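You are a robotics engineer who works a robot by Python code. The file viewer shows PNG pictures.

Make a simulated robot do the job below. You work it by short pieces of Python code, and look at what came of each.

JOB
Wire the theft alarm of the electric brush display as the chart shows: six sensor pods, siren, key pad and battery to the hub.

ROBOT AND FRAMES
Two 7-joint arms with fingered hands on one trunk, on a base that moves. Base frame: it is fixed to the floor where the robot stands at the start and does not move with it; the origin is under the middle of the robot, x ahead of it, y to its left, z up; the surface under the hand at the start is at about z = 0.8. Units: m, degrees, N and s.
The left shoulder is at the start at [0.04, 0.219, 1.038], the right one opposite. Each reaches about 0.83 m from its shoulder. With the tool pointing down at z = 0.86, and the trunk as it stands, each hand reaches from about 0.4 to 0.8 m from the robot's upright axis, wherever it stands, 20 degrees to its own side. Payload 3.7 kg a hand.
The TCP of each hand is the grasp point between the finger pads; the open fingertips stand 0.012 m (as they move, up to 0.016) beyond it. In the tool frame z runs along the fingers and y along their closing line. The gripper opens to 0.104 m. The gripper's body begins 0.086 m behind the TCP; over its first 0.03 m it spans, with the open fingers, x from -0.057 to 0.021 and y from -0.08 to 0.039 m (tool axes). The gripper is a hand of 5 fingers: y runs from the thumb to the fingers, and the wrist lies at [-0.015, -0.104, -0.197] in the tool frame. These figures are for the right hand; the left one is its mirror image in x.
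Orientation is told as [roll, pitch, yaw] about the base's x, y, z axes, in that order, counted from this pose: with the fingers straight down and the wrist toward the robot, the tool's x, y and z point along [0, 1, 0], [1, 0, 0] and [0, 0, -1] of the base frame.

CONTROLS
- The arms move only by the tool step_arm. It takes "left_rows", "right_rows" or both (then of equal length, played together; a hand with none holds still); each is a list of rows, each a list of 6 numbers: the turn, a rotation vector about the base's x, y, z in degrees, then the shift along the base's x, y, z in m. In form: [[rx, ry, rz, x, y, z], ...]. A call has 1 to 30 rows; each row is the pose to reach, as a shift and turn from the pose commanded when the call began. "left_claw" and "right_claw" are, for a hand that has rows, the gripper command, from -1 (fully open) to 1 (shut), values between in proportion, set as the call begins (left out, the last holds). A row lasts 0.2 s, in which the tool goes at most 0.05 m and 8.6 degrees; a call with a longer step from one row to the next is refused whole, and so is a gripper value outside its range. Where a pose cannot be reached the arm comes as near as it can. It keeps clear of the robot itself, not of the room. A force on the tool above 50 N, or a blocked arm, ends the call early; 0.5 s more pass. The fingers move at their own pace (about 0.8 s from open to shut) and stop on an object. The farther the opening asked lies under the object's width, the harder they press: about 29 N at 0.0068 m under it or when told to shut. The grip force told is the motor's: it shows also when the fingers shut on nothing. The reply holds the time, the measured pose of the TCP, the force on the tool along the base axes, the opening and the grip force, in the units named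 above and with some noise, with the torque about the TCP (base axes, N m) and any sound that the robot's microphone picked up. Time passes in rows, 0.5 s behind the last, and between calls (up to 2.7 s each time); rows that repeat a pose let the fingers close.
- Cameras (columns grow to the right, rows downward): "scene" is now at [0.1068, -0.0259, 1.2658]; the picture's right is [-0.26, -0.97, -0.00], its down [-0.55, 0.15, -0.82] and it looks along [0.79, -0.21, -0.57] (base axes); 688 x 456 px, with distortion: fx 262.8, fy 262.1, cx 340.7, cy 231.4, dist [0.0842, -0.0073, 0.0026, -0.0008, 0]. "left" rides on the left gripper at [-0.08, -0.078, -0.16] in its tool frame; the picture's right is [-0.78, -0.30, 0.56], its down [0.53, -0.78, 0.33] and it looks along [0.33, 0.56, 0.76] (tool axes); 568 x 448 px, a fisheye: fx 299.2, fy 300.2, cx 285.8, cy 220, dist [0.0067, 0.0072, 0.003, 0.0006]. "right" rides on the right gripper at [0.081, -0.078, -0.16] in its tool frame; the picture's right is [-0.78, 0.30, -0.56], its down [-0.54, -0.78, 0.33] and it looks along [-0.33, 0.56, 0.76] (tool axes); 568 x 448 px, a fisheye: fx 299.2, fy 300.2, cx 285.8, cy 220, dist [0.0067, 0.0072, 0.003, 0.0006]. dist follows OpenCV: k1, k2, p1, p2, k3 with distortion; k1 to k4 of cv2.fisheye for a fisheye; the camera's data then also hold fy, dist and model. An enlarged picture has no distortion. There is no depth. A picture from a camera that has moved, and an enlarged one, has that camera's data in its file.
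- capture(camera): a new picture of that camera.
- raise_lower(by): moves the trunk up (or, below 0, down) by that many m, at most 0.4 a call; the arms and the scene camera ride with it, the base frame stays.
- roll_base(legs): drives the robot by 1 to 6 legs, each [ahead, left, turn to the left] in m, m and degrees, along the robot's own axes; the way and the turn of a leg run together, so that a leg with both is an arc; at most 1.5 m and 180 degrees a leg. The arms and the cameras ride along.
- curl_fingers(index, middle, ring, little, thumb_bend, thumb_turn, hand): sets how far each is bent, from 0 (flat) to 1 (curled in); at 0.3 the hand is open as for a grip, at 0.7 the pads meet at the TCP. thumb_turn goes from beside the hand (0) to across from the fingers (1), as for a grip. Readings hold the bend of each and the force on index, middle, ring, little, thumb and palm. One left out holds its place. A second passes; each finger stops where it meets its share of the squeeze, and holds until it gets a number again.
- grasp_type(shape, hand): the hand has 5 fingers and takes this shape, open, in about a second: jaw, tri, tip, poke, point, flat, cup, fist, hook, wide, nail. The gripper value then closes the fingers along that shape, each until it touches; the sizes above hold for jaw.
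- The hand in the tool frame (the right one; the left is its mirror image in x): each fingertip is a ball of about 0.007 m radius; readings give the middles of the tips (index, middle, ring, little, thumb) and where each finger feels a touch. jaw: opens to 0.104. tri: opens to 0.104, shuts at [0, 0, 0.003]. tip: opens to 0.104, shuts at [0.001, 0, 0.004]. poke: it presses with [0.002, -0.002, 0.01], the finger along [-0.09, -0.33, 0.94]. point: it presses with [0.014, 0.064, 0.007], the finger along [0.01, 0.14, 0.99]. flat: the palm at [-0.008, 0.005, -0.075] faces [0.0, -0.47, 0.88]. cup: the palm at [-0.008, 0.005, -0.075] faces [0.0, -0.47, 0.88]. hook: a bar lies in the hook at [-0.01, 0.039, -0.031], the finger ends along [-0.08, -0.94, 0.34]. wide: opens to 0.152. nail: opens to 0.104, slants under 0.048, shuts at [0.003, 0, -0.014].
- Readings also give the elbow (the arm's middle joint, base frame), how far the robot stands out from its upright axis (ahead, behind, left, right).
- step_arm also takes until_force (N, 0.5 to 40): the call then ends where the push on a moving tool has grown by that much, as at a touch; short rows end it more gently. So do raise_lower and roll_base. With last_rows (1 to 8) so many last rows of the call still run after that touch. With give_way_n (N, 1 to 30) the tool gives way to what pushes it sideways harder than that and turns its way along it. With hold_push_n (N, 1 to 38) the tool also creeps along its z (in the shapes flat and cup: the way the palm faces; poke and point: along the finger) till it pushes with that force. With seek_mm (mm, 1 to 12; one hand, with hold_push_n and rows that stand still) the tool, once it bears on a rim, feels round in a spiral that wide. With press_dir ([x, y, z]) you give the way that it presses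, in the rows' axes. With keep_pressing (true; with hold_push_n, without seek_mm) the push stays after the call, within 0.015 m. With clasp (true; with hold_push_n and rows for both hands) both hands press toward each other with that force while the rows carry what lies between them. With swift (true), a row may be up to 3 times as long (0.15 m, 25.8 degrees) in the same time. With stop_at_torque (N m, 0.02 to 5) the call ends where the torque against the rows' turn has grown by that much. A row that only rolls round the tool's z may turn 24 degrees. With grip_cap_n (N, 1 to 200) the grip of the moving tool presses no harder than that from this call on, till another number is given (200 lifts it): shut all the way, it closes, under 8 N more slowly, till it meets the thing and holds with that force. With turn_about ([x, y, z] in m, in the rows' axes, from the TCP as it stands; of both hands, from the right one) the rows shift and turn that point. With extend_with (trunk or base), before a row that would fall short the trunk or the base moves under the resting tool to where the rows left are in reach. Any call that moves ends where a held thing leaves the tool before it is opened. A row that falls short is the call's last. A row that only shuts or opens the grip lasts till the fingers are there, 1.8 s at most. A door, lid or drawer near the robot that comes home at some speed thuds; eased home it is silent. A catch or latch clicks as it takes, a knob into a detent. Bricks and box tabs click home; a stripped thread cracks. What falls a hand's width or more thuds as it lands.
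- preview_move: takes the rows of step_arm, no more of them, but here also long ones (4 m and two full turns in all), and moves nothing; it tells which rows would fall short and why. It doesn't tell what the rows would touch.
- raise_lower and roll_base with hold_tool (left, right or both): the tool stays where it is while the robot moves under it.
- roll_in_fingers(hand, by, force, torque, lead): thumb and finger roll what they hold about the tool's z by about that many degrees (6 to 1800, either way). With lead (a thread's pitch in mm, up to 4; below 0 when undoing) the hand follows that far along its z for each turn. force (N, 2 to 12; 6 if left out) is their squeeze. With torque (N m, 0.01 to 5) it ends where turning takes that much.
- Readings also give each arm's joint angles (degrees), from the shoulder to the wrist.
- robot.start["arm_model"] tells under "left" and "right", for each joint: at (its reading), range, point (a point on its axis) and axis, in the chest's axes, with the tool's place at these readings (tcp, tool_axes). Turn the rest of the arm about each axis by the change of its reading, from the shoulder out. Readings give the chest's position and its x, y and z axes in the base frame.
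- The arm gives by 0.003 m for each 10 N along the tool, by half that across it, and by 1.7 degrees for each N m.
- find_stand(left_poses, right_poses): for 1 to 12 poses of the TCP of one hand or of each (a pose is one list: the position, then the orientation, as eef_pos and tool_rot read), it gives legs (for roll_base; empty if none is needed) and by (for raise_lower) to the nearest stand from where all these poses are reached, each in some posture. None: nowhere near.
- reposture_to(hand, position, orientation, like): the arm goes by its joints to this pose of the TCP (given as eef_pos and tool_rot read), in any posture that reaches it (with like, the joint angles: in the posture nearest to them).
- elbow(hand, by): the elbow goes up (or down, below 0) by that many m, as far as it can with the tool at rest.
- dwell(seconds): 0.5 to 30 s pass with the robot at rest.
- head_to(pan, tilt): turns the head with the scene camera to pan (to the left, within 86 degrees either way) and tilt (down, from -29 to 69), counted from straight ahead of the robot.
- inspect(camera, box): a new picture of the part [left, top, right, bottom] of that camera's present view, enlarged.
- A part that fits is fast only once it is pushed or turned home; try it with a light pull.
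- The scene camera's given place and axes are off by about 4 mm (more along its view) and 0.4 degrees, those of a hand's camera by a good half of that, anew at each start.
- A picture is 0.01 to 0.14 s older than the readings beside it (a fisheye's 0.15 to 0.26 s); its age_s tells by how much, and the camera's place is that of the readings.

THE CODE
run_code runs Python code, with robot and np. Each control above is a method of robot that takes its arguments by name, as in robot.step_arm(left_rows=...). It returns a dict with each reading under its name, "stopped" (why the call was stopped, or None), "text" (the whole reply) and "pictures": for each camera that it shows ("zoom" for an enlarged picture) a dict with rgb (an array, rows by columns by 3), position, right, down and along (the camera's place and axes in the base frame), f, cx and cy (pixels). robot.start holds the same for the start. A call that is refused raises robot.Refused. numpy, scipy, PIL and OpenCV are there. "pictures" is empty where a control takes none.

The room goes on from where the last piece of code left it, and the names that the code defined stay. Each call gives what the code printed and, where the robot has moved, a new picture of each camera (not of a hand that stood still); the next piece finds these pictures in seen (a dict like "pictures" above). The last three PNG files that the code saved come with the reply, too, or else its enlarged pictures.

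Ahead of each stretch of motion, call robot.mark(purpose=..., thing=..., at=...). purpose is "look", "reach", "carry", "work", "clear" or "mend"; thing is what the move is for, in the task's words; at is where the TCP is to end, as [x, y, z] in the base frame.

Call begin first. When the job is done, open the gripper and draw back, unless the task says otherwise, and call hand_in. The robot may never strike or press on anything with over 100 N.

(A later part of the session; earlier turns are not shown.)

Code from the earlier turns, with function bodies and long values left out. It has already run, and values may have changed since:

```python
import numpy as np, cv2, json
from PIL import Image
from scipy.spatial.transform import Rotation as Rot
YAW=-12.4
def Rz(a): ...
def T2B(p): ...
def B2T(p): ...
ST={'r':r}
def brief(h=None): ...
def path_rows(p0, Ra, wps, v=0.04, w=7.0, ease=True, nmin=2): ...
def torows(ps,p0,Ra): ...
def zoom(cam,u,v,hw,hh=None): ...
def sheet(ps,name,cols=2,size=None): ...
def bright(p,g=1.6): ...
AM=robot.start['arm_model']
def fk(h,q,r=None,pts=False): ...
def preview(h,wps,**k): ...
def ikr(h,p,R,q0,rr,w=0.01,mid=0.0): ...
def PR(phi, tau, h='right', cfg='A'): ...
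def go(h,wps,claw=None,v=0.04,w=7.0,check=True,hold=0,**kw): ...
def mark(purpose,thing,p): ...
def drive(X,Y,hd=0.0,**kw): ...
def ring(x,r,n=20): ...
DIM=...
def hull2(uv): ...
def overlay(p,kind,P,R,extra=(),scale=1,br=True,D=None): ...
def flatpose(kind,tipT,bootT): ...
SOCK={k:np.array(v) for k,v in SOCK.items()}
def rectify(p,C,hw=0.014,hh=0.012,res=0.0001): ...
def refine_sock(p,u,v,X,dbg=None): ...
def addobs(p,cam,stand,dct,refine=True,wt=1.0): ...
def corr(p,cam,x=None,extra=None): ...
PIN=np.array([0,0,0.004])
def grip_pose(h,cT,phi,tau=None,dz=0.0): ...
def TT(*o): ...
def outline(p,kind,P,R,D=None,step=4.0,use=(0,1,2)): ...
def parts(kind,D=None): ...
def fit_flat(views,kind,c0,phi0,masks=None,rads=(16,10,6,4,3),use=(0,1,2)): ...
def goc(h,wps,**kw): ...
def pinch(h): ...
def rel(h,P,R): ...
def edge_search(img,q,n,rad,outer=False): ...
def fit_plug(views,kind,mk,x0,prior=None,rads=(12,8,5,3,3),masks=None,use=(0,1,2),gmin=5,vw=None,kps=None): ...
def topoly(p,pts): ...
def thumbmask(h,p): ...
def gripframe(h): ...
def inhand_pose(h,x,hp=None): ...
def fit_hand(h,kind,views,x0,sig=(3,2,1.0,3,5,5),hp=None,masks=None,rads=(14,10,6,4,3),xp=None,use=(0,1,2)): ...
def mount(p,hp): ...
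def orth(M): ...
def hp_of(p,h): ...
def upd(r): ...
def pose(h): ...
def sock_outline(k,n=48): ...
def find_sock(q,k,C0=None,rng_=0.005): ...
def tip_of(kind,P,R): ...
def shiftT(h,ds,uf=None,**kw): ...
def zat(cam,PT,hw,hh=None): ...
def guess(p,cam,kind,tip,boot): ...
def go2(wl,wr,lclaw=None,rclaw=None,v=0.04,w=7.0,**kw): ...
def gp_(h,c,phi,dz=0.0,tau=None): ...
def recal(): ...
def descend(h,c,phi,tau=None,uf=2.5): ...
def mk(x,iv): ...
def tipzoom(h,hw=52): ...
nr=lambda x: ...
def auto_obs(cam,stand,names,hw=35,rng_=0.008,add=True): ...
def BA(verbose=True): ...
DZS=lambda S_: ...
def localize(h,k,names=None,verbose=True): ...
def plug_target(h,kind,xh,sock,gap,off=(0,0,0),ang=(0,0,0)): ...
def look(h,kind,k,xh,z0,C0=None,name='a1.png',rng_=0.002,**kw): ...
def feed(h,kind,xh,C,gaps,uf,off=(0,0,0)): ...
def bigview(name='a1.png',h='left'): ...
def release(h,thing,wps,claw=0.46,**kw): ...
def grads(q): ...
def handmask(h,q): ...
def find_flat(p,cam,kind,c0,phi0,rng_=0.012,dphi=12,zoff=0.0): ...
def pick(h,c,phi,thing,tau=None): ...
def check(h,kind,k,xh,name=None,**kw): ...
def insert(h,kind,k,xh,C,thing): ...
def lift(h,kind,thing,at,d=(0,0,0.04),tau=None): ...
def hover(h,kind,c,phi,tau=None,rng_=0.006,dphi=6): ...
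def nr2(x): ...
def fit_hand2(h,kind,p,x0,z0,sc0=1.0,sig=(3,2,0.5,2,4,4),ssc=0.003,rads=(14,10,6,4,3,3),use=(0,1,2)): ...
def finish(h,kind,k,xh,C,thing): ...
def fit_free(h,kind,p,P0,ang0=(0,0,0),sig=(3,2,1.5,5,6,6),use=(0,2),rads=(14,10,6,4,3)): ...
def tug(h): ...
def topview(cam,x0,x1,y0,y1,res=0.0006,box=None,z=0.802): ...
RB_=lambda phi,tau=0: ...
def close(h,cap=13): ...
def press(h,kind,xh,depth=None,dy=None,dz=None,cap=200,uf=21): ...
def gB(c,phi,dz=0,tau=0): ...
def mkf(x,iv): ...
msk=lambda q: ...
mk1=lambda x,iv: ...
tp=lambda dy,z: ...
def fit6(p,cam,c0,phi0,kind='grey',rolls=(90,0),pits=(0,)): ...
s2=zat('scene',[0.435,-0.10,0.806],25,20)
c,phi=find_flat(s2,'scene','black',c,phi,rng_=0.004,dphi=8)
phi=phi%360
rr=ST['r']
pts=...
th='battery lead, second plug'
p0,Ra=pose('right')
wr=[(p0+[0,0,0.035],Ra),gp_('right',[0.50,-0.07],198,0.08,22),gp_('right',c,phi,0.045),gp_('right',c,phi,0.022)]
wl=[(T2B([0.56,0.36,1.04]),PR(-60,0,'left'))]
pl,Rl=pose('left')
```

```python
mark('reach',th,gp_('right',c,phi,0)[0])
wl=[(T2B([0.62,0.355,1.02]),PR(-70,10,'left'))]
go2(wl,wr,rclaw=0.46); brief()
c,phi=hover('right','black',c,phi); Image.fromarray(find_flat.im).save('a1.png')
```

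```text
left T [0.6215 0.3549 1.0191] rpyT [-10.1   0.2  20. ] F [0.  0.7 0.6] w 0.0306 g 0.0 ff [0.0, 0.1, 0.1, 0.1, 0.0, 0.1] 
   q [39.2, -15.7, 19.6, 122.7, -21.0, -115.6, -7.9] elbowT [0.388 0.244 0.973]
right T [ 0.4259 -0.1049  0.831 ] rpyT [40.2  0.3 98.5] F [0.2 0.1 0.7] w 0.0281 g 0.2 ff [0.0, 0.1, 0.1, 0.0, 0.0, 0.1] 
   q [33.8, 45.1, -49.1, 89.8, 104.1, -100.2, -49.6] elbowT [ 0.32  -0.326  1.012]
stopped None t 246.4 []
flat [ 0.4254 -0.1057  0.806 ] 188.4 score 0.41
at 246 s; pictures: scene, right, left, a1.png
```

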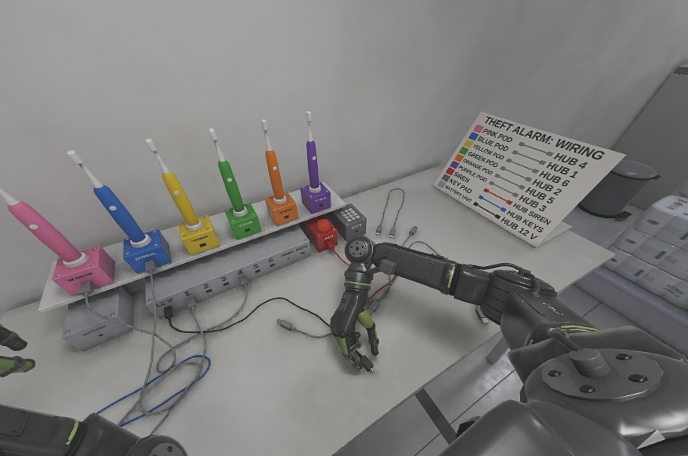

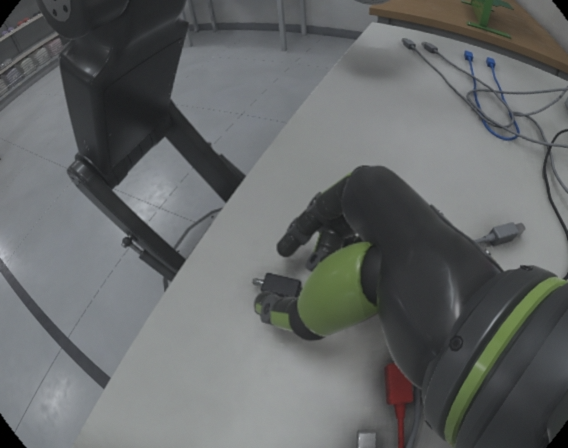

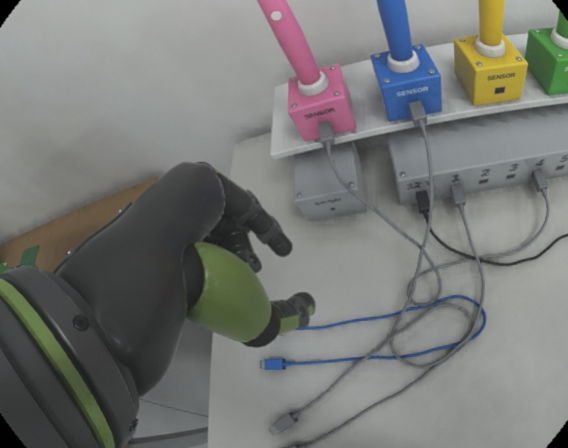

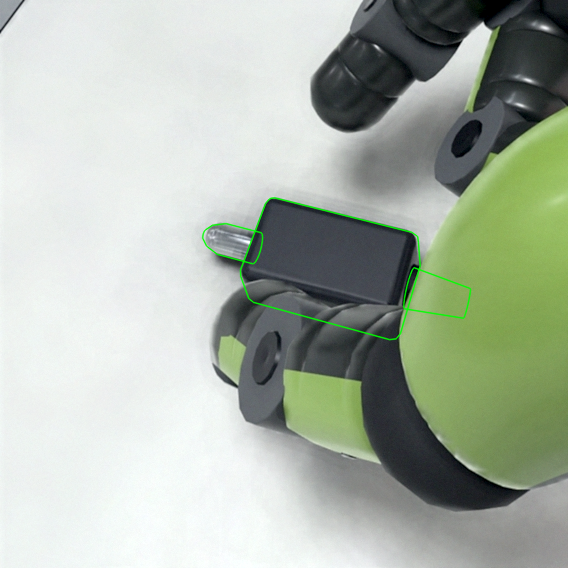

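```python
if pick('right',c,phi,th):
    xh=lift('right','black',th,T2B([0.755,0.369,0.835]),d=(0.02,0.01,0.06)); Image.fromarray(lift.im).save('a1.png')
```

```text
right T [ 0.4264 -0.1053  0.8138] rpyT [39.8 -0.2 98.5] F [0.3 0.3 0.5] w 0.0281 g 0.1 ff [0.0, 0.0, 0.1, 0.0, 0.1, 0.0] 
   q [32.9, 43.9, -49.7, 86.7, 102.6, -99.4, -52.8] elbowT [ 0.321 -0.323  1.003]
stopped None t 248.1 []
pinch [ 0.4239 -0.1057  0.8107] None
closed w 0.0136 g 13.1 [11.5, 0.1, 0.0, 0.1, 11.3, 0.0] [[0.0009, 0.0084, 0.0021], None, None, None, [0.0001, -0.0066, 0.0032]]
right T [ 0.4469 -0.0953  0.8728] rpyT [39.9 -0.1 98.5] F [ 0.4  0.1 -0.7] w 0.0136 g 12.6 ff [11.4, 0.0, 0.1, 0.1, 11.3, 0.0] 
   q [39.4, 44.1, -48.9, 90.2, 107.6, -103.0, -45.1] elbowT [ 0.343 -0.326  1.023]
stopped None t 251.4 []
in hand [ 0.81 -0.61 -1.9   0.17 -0.09  2.19] sc 0.05 tip [24.55  0.29 -1.86] res 0.27 [118]
at 251 s; pictures: scene, right, a1.png
```

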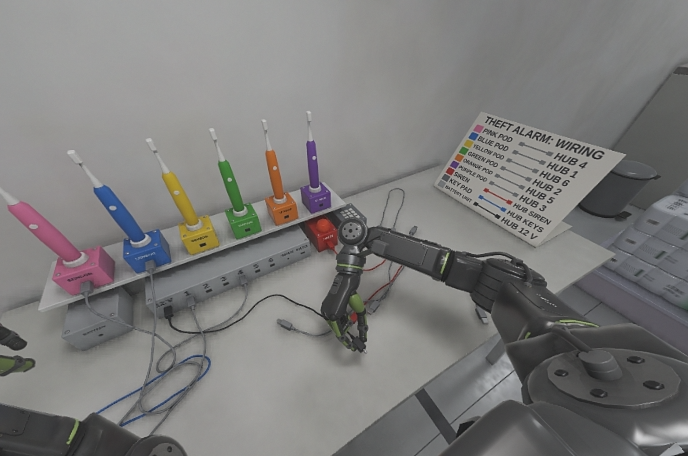

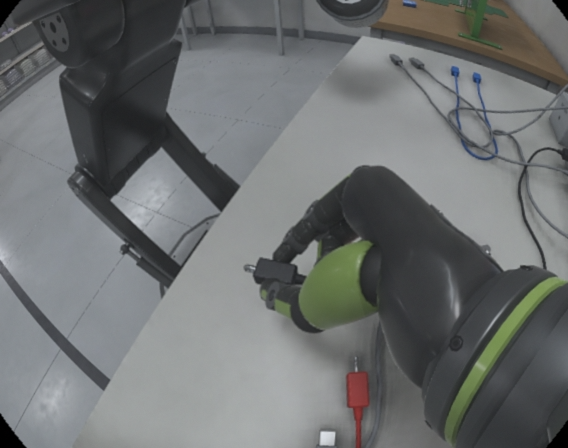

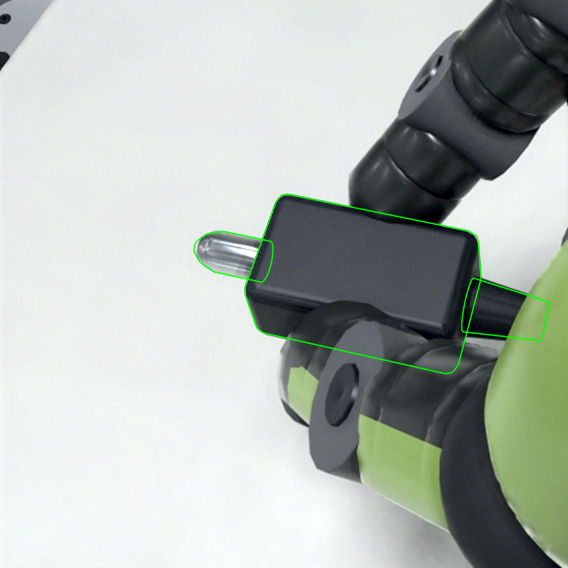

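```python
go('right',[gp_('right',[0.50,-0.05],150,0.13),gp_('right',[0.54,0.0],100,0.15)]); brief('right')
drive(0.14,0.485)
rr=ST['r']; q0=rr['right_joint angles']
for ps in [gp_('right',[0.60,0.40],45,0.10),plug_target('right','black',nr(xh),SOCK['batU'],0.06,off=(0,0.02,0.03)),plug_target('right','black',nr(xh),SOCK['batU'],0.007),plug_target('right','black',nr(xh),SOCK['batU'],-0.016)]:
    q0,e,mg=ikr('right',*ps,q0,rr); print(q0.round(),round(e,1),round(mg))
```

```text
right T [ 0.5427 -0.0026  0.9605] rpyT [39.8  0.1  9.8] F [ 0.2 -0.3  0.1] w 0.0136 g 12.7 ff [11.3, 0.1, 0.0, 0.0, 11.3, 0.1] 
   q [27.5, 57.9, -37.4, 129.0, 60.7, -51.1, 58.6] elbowT [ 0.279 -0.374  1.044]
stopped None t 254.8 []
base [0.1399 0.3668 0.3   ] stopped in leg 1: the robot was blocked (the scanner: something stands in the base's way); the commanded pose is now the measured one
[ 27.   6. -59. 114. -21. -99. 112.] 0.0 15
[  39.  -19.  -52.   61.  -33. -109.  147.] 0.0 3
[ 46. -20. -48.  44. -30. -97. 151.] 0.0 2
[ 53. -22. -53.  32. -21. -92. 155.] 0.0 0
at 261 s; pictures: scene, right, left
```

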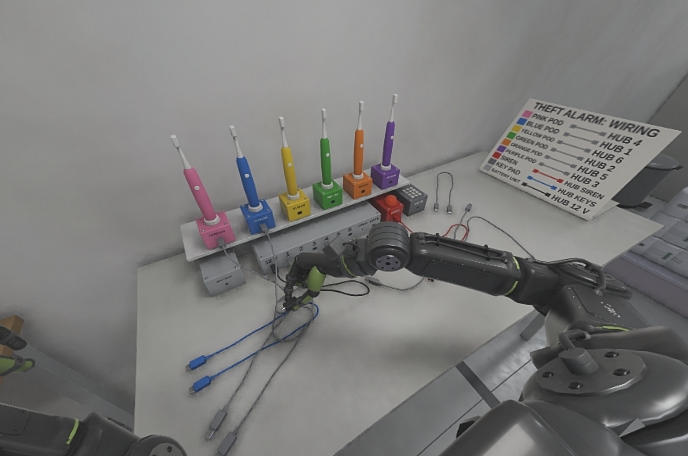

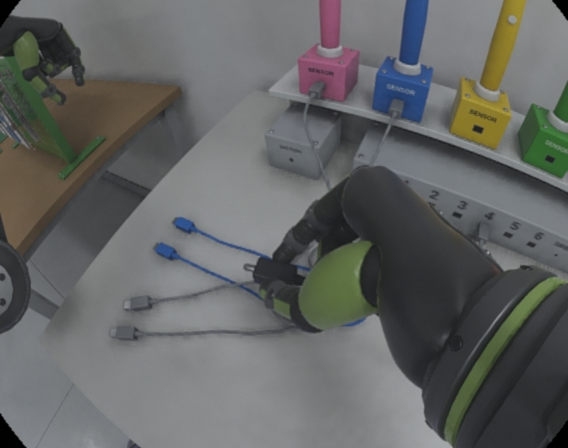

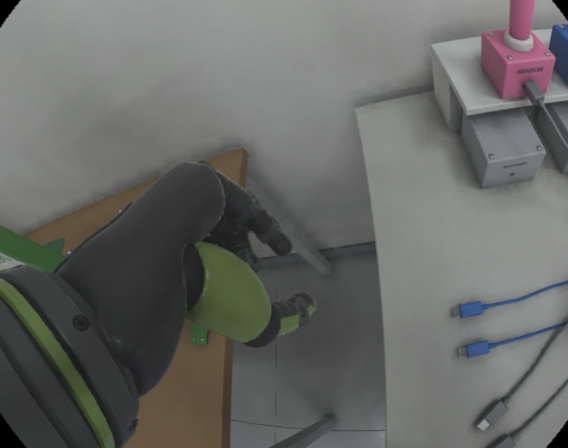

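```python
print(ST['r']['text'][-900:])
rr=ST['r']
for roll in (0,15,30):
    q0=np.array([27,6,-59,114,-21,-99,112.]); print('roll',roll)
    for g_ in (0.04,0.007,-0.016):
        ps=plug_target('right','black',nr(xh),SOCK['batU'],g_,ang=(roll,0,0))
        q0,e,mg=ikr('right',*ps,q0,rr,mid=0.5); print(q0.round(),round(e,1),round(mg),B2T(ps[0]+ps[1]@[-0.015,-0.104,-0.197]).round(3))
print(AM['right']['range'])
p=zoom('right',200,330,200,118); Image.fromarray(bright(p)).save('a1.png')
```

```text
e: 12.9
right_shape: tip
right_bend: [0.65, 1.0, 1.0, 1.0, 0.65, 1.0]
right_finger forces: [11.2, 0.1, 0.1, 0.1, 11.2, 0.1]
right_fingertips: [[0.0007, 0.013, 0.004], [-0.008, -0.002, -0.0578], [-0.0252, -0.0045, -0.0661], [-0.0373, -0.0037, -0.0707], [0.0004, -0.0133, 0.0022]]
right_touch: [[0.0005, 0.0075, 0.0027], -, -, -, [0.0013, -0.008, 0.0026]]
right_joint angles: [27.5, 58.0, -37.4, 129.0, 60.9, -51.0, 58.5]
right_elbow: [0.2482, -0.1763, 1.0444]
trunk travel left (down, up): [-0.435, 0.036]
robot x, y, heading: [0.2154, 0.3282, -12.1]
stands out: [0.529, 0.318, 0.327, 0.56]
chest position: [0.2173, 0.3218, 1.198]
chest axes: [[0.9779, -0.2089, -0.0018], [0.2089, 0.9779, 0.0011], [0.0015, -0.0014, 1.0]]
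head pan, tilt: [-30.0, 42.0]
stops so far: 1
stopped in leg 1: the robot was blocked (the scanner: something stands in the base's way); the commanded pose is now the measured one
roll 0
[  40.  -17.  -51.   56.  -31. -103.  150.] 0.0 5 [0.571 0.479 0.978]
[ 46. -20. -50.  44. -28. -97. 152.] 0.0 2 [0.604 0.479 0.978]
[ 53. -22. -53.  32. -21. -92. 155.] 0.0 0 [0.627 0.479 0.978]
roll 15
[ 35. -13. -44.  70. -26. -99. 149.] 0.0 9 [0.571 0.438 1.002]
[ 41. -14. -43.  60. -23. -94. 150.] 0.0 8 [0.604 0.438 1.002]
[ 45. -15. -43.  52. -20. -91. 152.] 0.0 7 [0.627 0.438 1.002]
roll 30
[ 30. -10. -37.  79. -19. -94. 149.] 0.0 12 [0.571 0.391 1.014]
[ 36. -10. -36.  71. -16. -90. 150.] 0.0 12 [0.604 0.391 1.014]
[ 40. -11. -36.  64. -13. -86. 150.] 0.0 11 [0.627 0.391 1.014]
[[-66.0, 170.0], [-23.0, 147.0], [-147.0, 147.0], [2.0, 144.0], [-164.0, 164.0], [-115.0, 115.0], [-172.0, 172.0]]
at 261 s; pictures: a1.png
```

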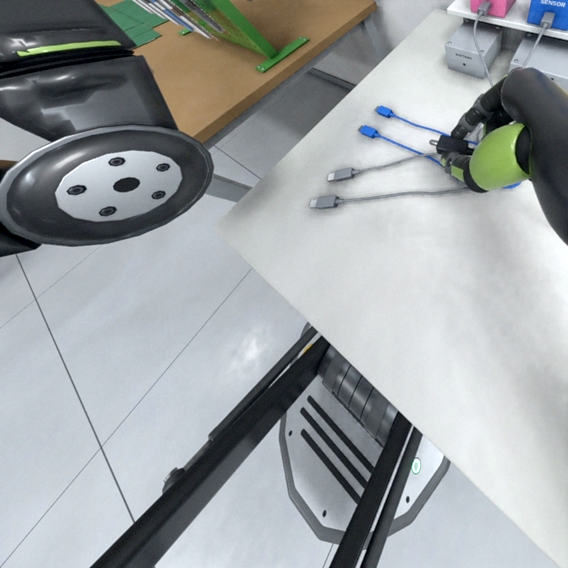

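```python
ANG=[20,0,0]
def plug_target(h,kind,xh,sock,gap,off=(0,0,0),ang=None):
    ang=ANG if ang is None else ang
    D=DIM[kind]; Rp=Rz(YAW)@Rot.from_euler('xyz',ang,degrees=True).as_matrix()
    tip=T2B(np.array(sock)+off)-Rp[:,0]*gap; P=tip-Rp[:,0]*(D['L']/2+D['tl'])
    G=Rp@Rot.from_euler('xyz',xh[3:6],degrees=True).as_matrix().T; R=G@gripframe(h).T
    return P-G@(np.array(xh[:3])/1e3)-R@PIN,R
S_=SOCK['batU']; x_=nr(xh)
mark('carry',th,plug_target('right','black',x_,S_,0.007)[0])
go('right',[gp_('right',[0.58,0.36],55,0.12),plug_target('right','black',x_,S_,0.09,off=(0,0.02,0.04),ang=(15,0,15)),plug_target('right','black',x_,S_,0.035),plug_target('right','black',x_,S_,0.008)],hold=2); brief('right')
xh,C=check('right','black','batU',xh,name='a1.png')
```

```text
right T [0.7385 0.3667 0.8355] rpyT [ 39.1  19.8 -92.1] F [ 0.3  0.3 -0.2] w 0.0135 g 13.1 ff [11.2, 0.0, 0.1, 0.0, 11.0, 0.1] 
   q [45.8, -6.0, -55.4, 64.4, -4.9, -95.2, 159.8] elbowT [0.416 0.195 0.988]
stopped None t 265.8 []
loc ['h2'] ex [ 0.47  0.33 -0.35  0.03 -0.01  0.02] sd [0.74 1.25 1.11] maxres 0.0 C [0.7716 0.3689 0.8321]
in hand [ 0.89 -0.5  -2.18 -1.99  0.5   2.3 ] sc -0.31 tip [24.62  0.45 -2.39] res 0.36 [107] 
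socket [0.7714 0.3681 0.8321] score 0.65 | tip-socket mm [-5.7   0.01 -1.94] ang [17.8  0.5  0.5]
at 266 s; pictures: scene, right, a1.png
```

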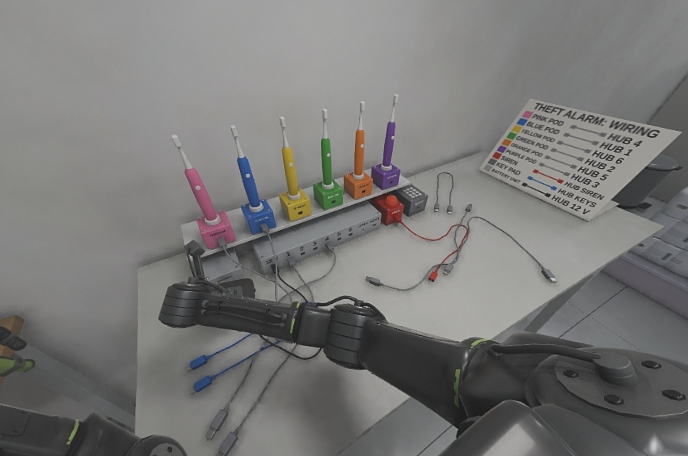

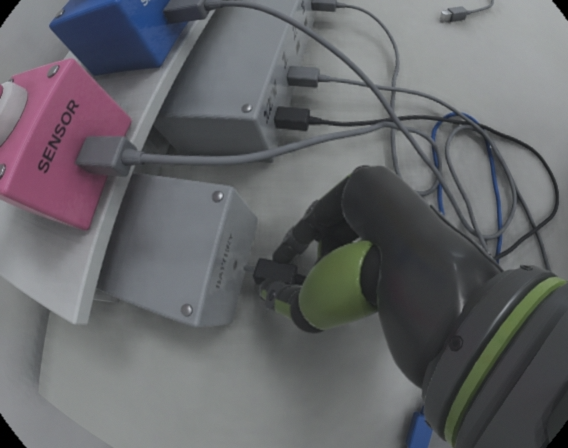

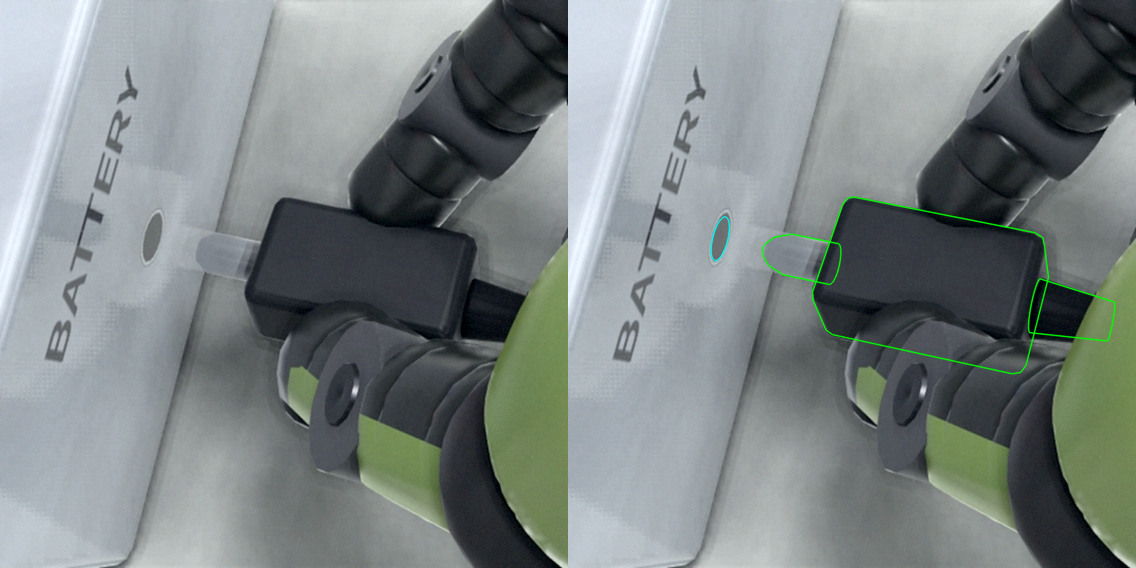

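```python
ok=finish('right','black','batU',xh,C,th); sheet(finish.ims,'a1.png')
```

```text
right T [0.749  0.3675 0.8381] rpyT [ 39.2  20.1 -92.6] F [-4.7 -0.1  0.1] w 0.0125 g 13.2 ff [11.3, 0.1, 0.0, 0.1, 11.1, 0.0] 
   q [53.4, -3.9, -66.4, 60.9, 7.8, -93.6, 167.2] elbowT [0.44  0.187 1.016]
stopped None t 267.6 []
heard None
loc ['h2'] ex [-0.61  0.04 -0.09  0.01  0.02 -0.02] sd [0.73 1.24 1.12] maxres 0.0 C [0.7727 0.3695 0.8319]
in hand [ 0.22 -0.68 -2.25 -1.02  4.09  1.62] sc -0.88 tip [23.9  -0.01 -3.95] res 0.23 [66] 
socket [0.7728 0.3694 0.8319] score 0.22 | tip-socket mm [ 2.67 -0.57 -0.65] ang [19.2  4.   0.5]
press 0.014 0.0007 -0.0009
right T [0.7577 0.3686 0.8367] rpyT [ 38.8  20.  -92.9] F [-16.8  -1.1   2.2] w 0.0109 g 28.9 ff [29.0, 0.0, 0.1, 0.0, 28.7, 0.0] 
   q [59.5, -3.8, -75.9, 56.3, 18.6, -89.9, 171.8] elbowT [0.453 0.187 1.044]
stopped None t 269.7 ['heard: snap']
['heard: snap']
right T [0.7544 0.3677 0.8365] rpyT [ 39.5  20.2 -92.6] F [ 4.2 -0.3  0.1] w 0.0106 g 28.7 ff [27.5, 0.0, 0.0, 0.1, 27.8, 0.1] 
   q [58.8, -2.7, -76.0, 59.2, 17.5, -91.1, 172.8] elbowT [0.453 0.182 1.038]
stopped None t 270.7 []
pull [ 2.3548 -0.4652  1.04  ]
OK True
at 271 s; pictures: scene, right, a1.png
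```

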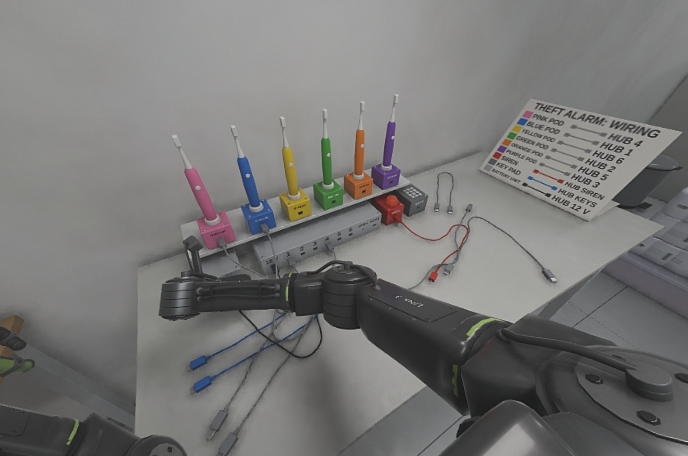

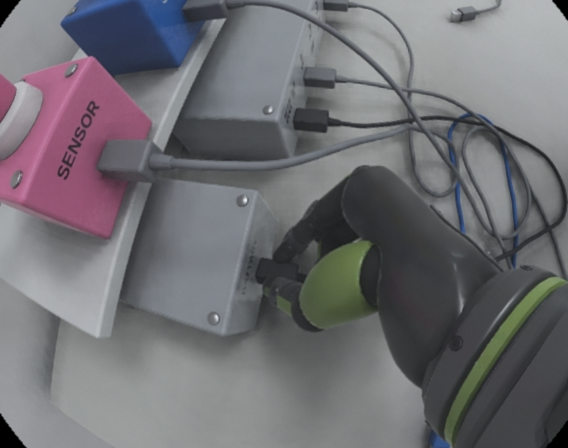

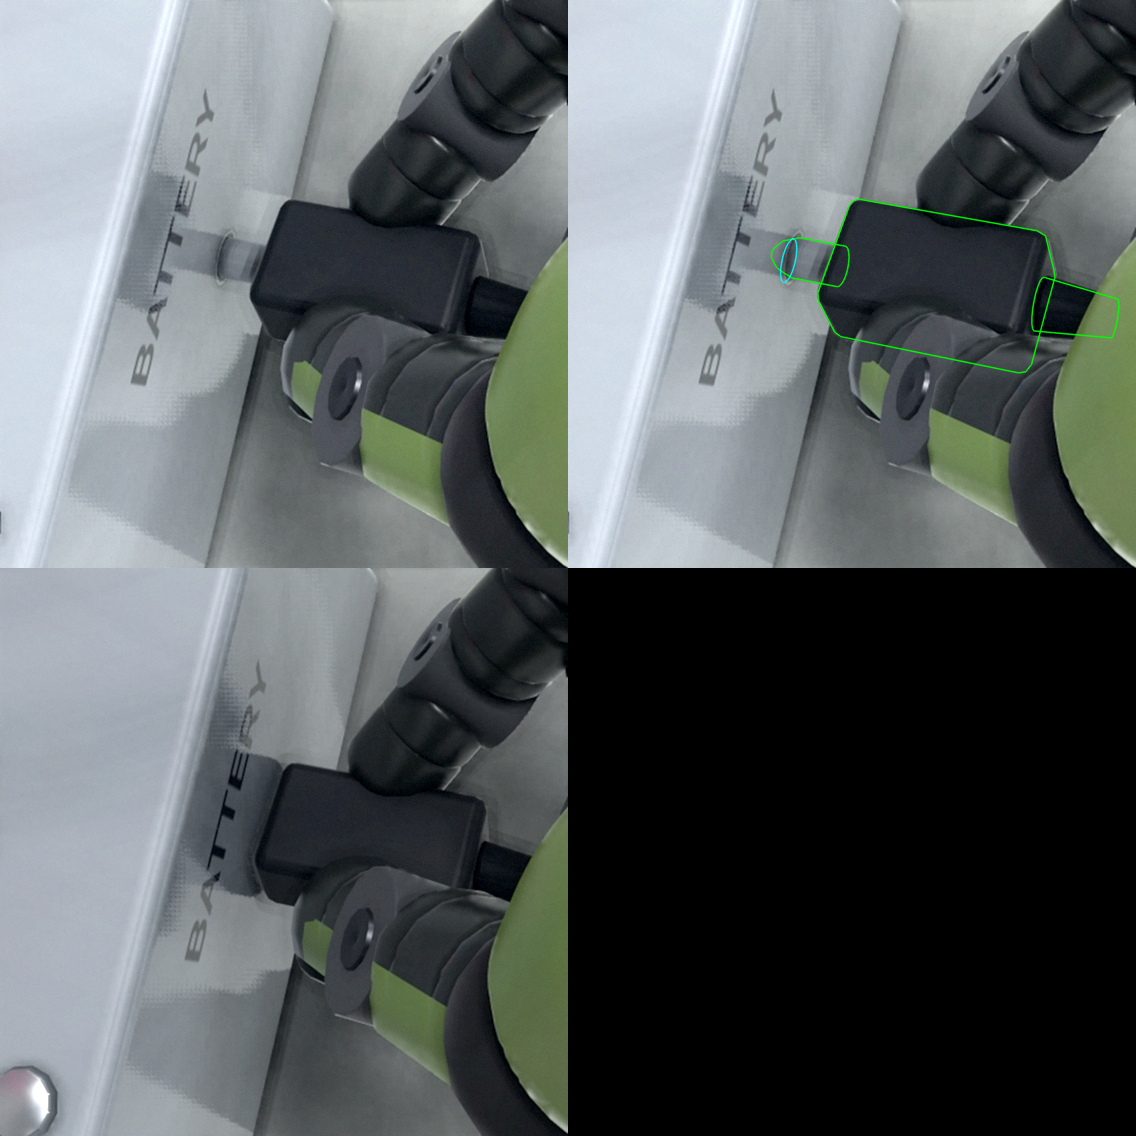

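```python
ANG=[0,0,0]
ss=[zat('scene',P_,26,22) for P_ in ([0.615,0.468,0.806],[0.567,0.466,0.806],[0.47,0.455,0.806],[0.43,0.45,0.806])]
sheet([bright(s) for s in ss],'a1.png')
im=topview('scene',0.35,0.80,0.05,0.57,res=0.0005); Image.fromarray(im).save('a2.png')
```

```text
at 271 s; pictures: a1.png, a2.png
```

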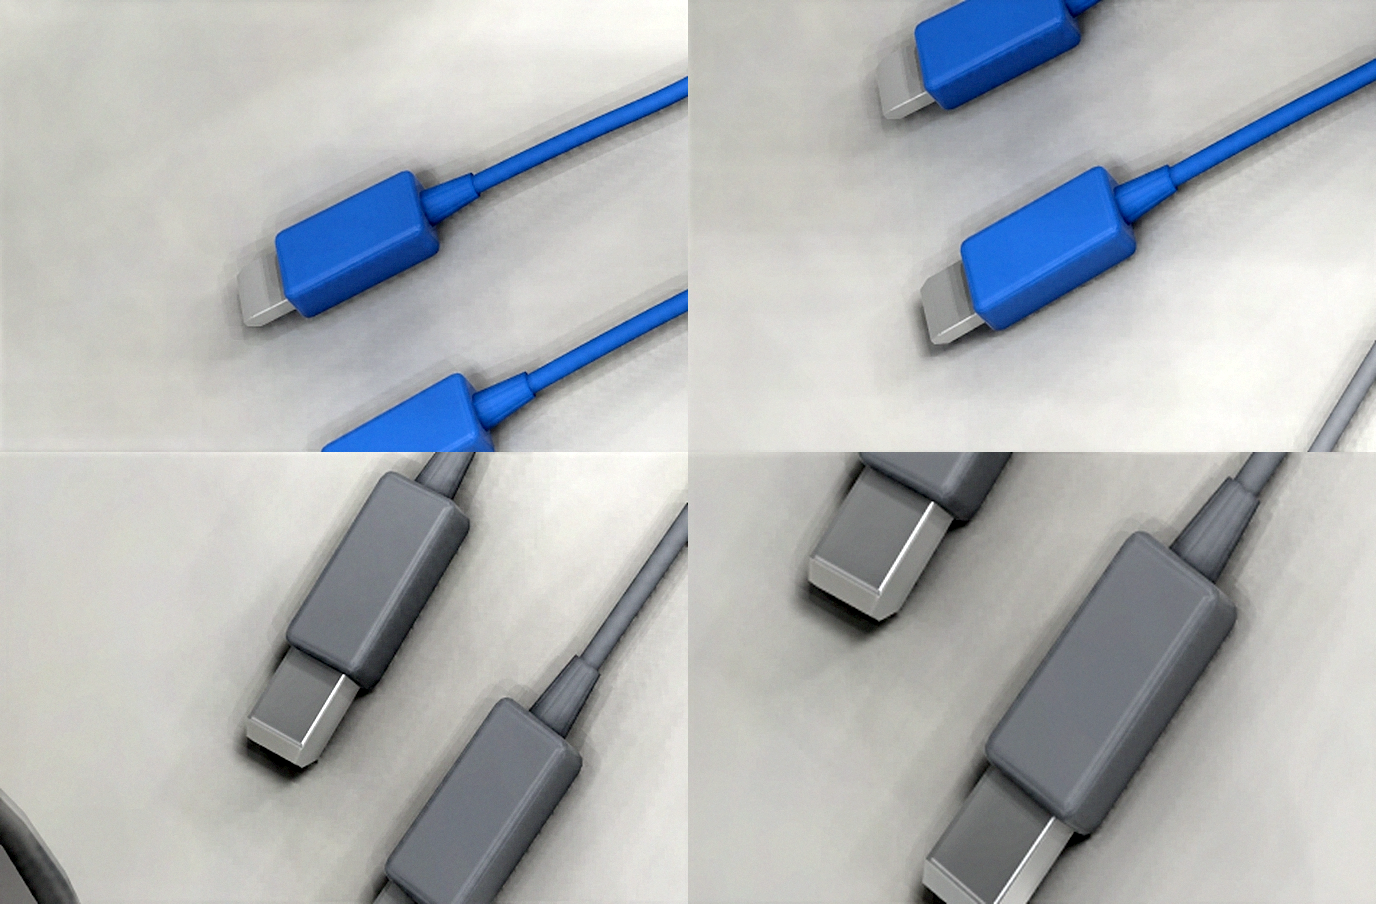

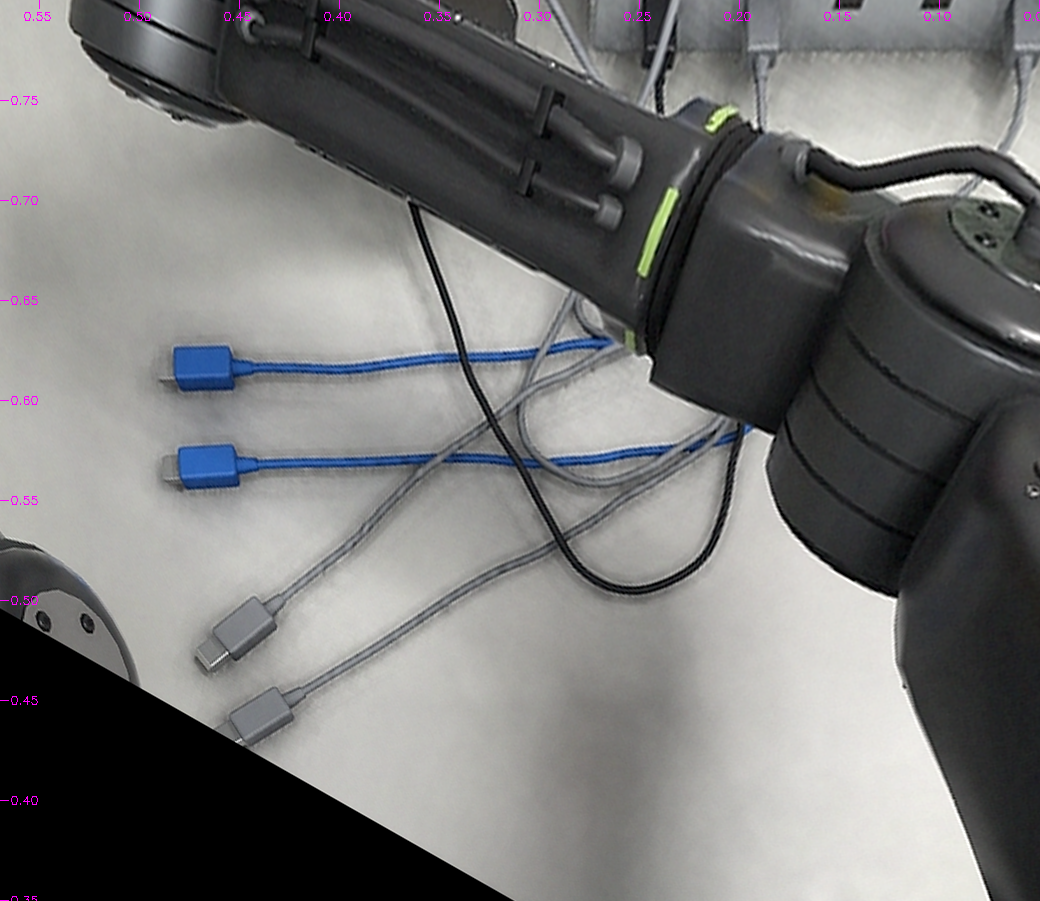

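```python
c,phi=guess(ss[2],'scene','grey',(275,745-452),(462,440-452)); print(c,phi)
c,phi=find_flat(ss[2],'scene','grey',c,phi,rng_=0.005,dphi=8); i1=find_flat.im
w0=release('right',th,None)
th='grey lead for hub 2 and the green pod, first plug'
mark('reach',th,gp_('right',c,phi,0)[0])
go('right',w0+[gp_('right',[0.62,0.40],35,0.11),gp_('right',[0.52,0.43],95,0.08),gp_('right',c,phi,0.04),gp_('right',c,phi,0.022)],hold=1); brief('right')
c,phi=hover('right','grey',c,phi); sheet([i1,find_flat.im],'a1.png')
im=topview('right',0.45,0.80,0.10,0.45,res=0.0004); Image.fromarray(im).save('a2.png')
```

```text
[0.4834 0.4475 0.8063] 128.70218998491467
flat [0.4852 0.4449 0.806 ] 128.7 score 0.4
right T [0.4845 0.4451 0.8357] rpyT [40.5  0.  38.6] F [-0.4  0.6  0.6] w 0.0288 g 0.0 ff [0.1, 0.0, 0.1, 0.1, 0.0, 0.0] 
   q [78.5, 26.1, -120.6, 106.3, 21.3, -11.2, 106.5] elbowT [0.465 0.024 1.133]
stopped None t 277.8 []
flat [0.4825 0.4474 0.806 ] 128.7 score 0.19
at 278 s; pictures: scene, right, a1.png, a2.png
```

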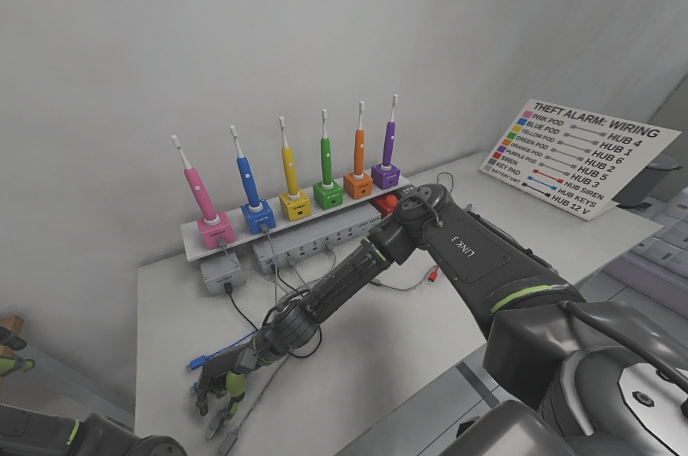

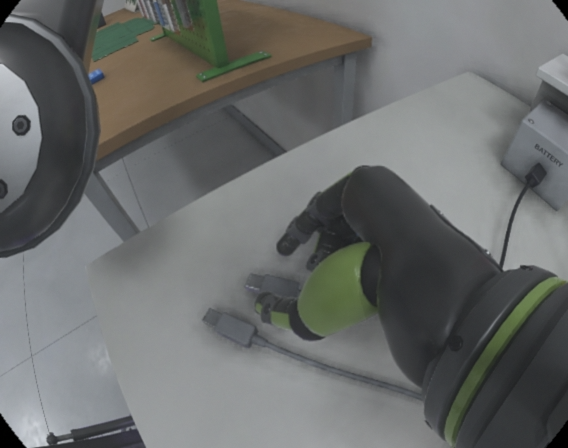

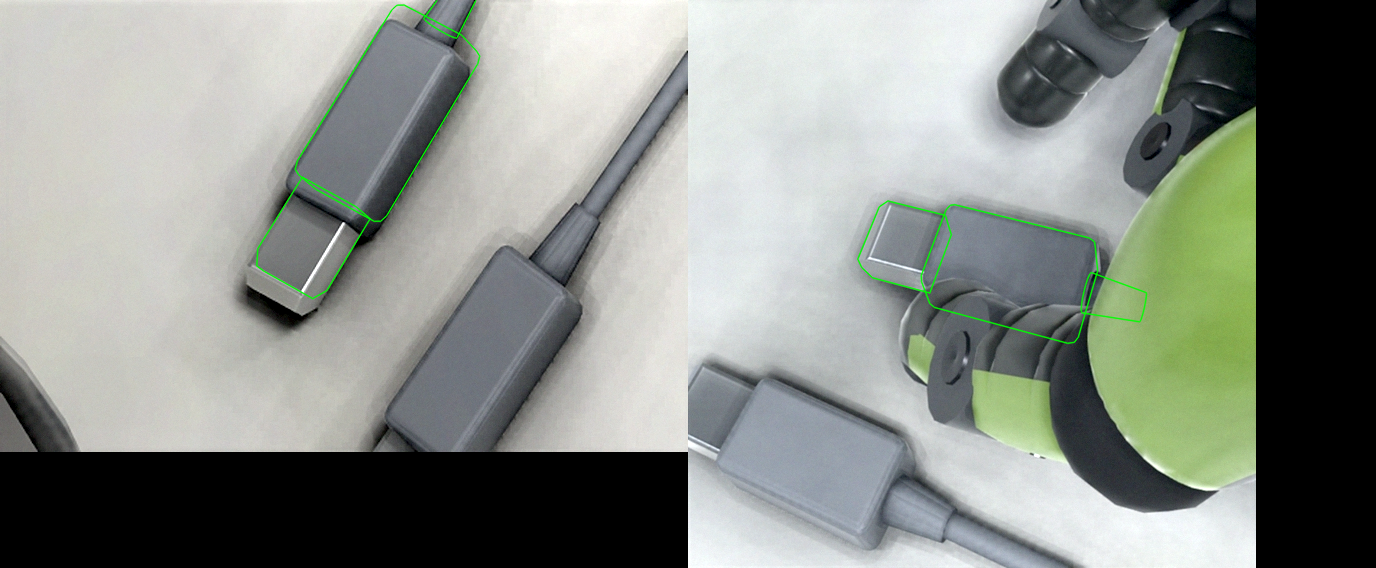

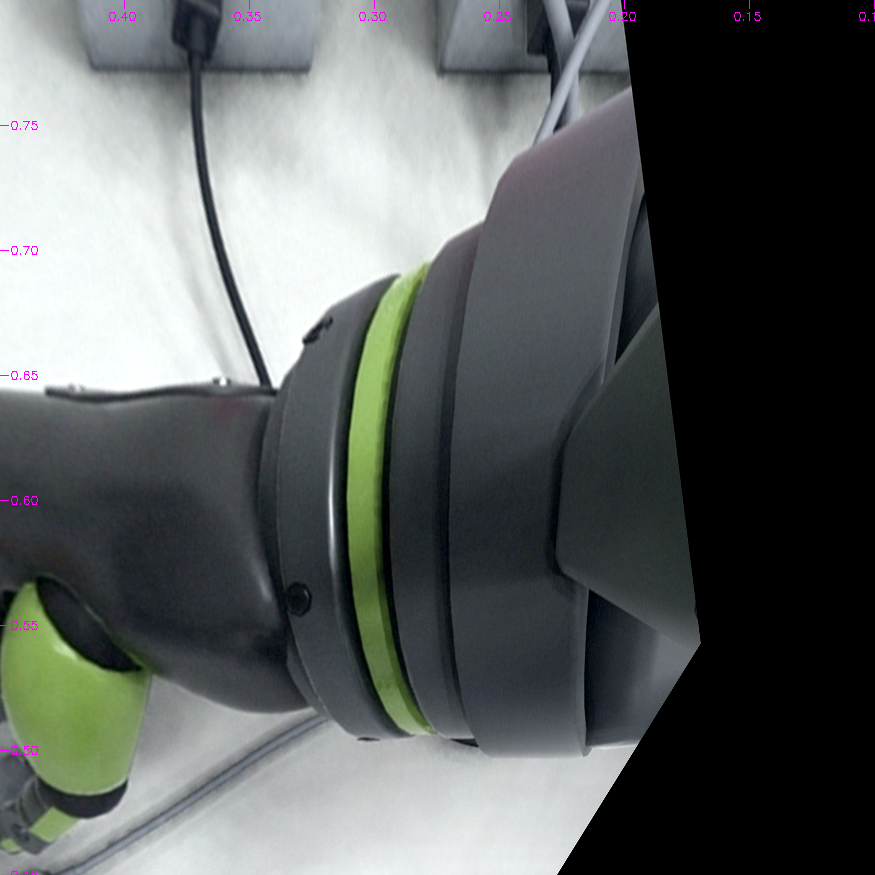

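```python
S_=SOCK['h2']
if pick('right',c,phi,th):
    xh=lift('right','grey',th,T2B([0.755,S_[1],0.835]),d=(0.0,-0.01,0.05)); Image.fromarray(lift.im).save('a1.png')
    wps=[gp_('right',[0.52,0.33],90,0.10),gp_('right',[0.58,0.20],35,0.10),plug_target('right','grey',xh,S_,0.08,off=(0,-0.005,0.035)),plug_target('right','grey',xh,S_,0.035),plug_target('right','grey',xh,S_,0.007)]
    preview('right',wps+[plug_target('right','grey',xh,S_,-0.02)])
```

```text
right T [0.4864 0.445  0.811 ] rpyT [40.  -0.  38.5] F [-0.7  0.2  0.8] w 0.0308 g 0.0 ff [0.0, 0.0, 0.1, 0.0, 0.6, 0.1] 
   q [74.6, 25.4, -119.8, 102.7, 19.7, -10.3, 104.9] elbowT [0.465 0.026 1.112]
stopped stopped in row 6 (right hand): the force on the tool changed by as much as was asked; the commanded pose now lies on the row's line, as far along as the tool got t 280.0 []
pinch [0.4848 0.447  0.808 ] [None, None, None, None, [-0.0062, -0.024, 0.0102]]
closed w 0.0125 g 13.0 [11.1, 0.1, 0.0, 0.0, 11.1, 0.0] [[0.0004, 0.0065, 0.0044], None, None, None, [0.0001, -0.0099, 0.0022]]
right T [0.4874 0.4342 0.8617] rpyT [39.8  0.3 39. ] F [0.2 0.2 0. ] w 0.0124 g 13.2 ff [11.3, 0.0, 0.0, 0.0, 11.5, 0.0] 
   q [84.5, 27.4, -122.7, 110.0, 25.5, -11.0, 105.8] elbowT [0.471 0.016 1.161]
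stopped None t 283.2 []
in hand [-0.78  1.4  -2.17  5.31  2.93  0.12] sc -0.09 tip [26.03  1.46 -3.54] res 0.15 [102] 
every row is in reach
at 284 s; pictures: scene, right, a1.png
```

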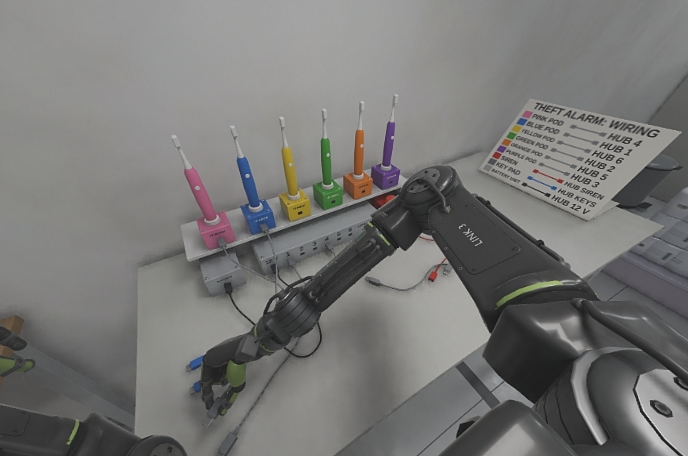

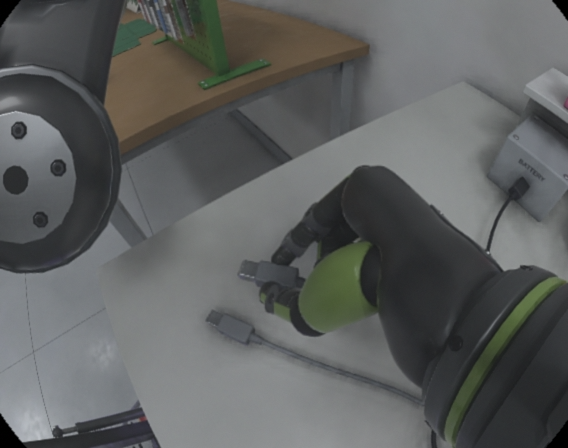

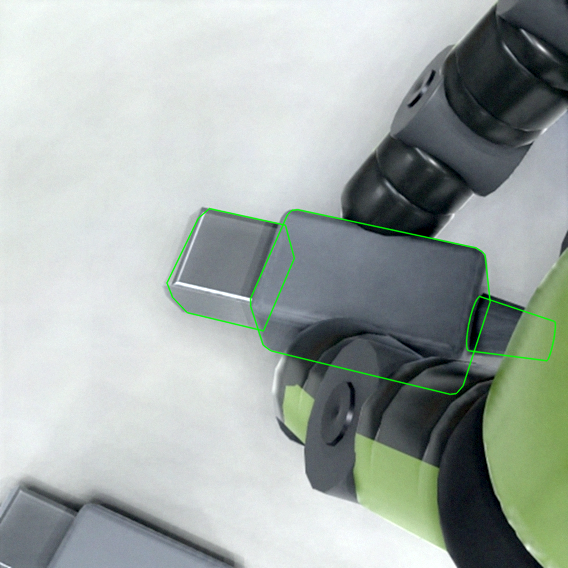

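```python
xh[3]*=0.3
wps=[gp_('right',[0.52,0.33],90,0.10),gp_('right',[0.58,0.20],35,0.10),plug_target('right','grey',xh,S_,0.08,off=(0,-0.005,0.035)),plug_target('right','grey',xh,S_,0.035),plug_target('right','grey',xh,S_,0.008)]
go('right',wps,hold=2); brief('right')
xh,C=check('right','grey','h2',xh,name='a1.png')
```

```text
right T [0.7333 0.1526 0.8382] rpyT [ 42.9  -1.6 -90.2] F [-0.1 -0.5 -0.5] w 0.0124 g 12.4 ff [11.2, 0.0, 0.0, 0.0, 11.2, 0.0] 
   q [42.7, 22.3, -62.6, 84.5, -8.2, -98.5, 151.8] elbowT [0.395 0.043 0.985]
stopped None t 288.9 []
loc ['h2', 'h3', 'h5', 'h6', 'yellow', 'green'] ex [1.39 0.42 1.58 0.06 0.09 0.06] sd [0.27 0.18 0.3 ] maxres 0.6 C [0.7712 0.1527 0.8304]
in hand [-0.48  1.52 -2.17  9.59  6.07 -0.82] sc -0.12 tip [26.21  1.13 -5.01] res 0.28 [90] 
socket [0.7712 0.1527 0.8304] score 0.91 | tip-socket mm [-8.87  0.72  1.15] ang [ 8.   3.1 -1.1]
at 289 s; pictures: scene, right, a1.png
```

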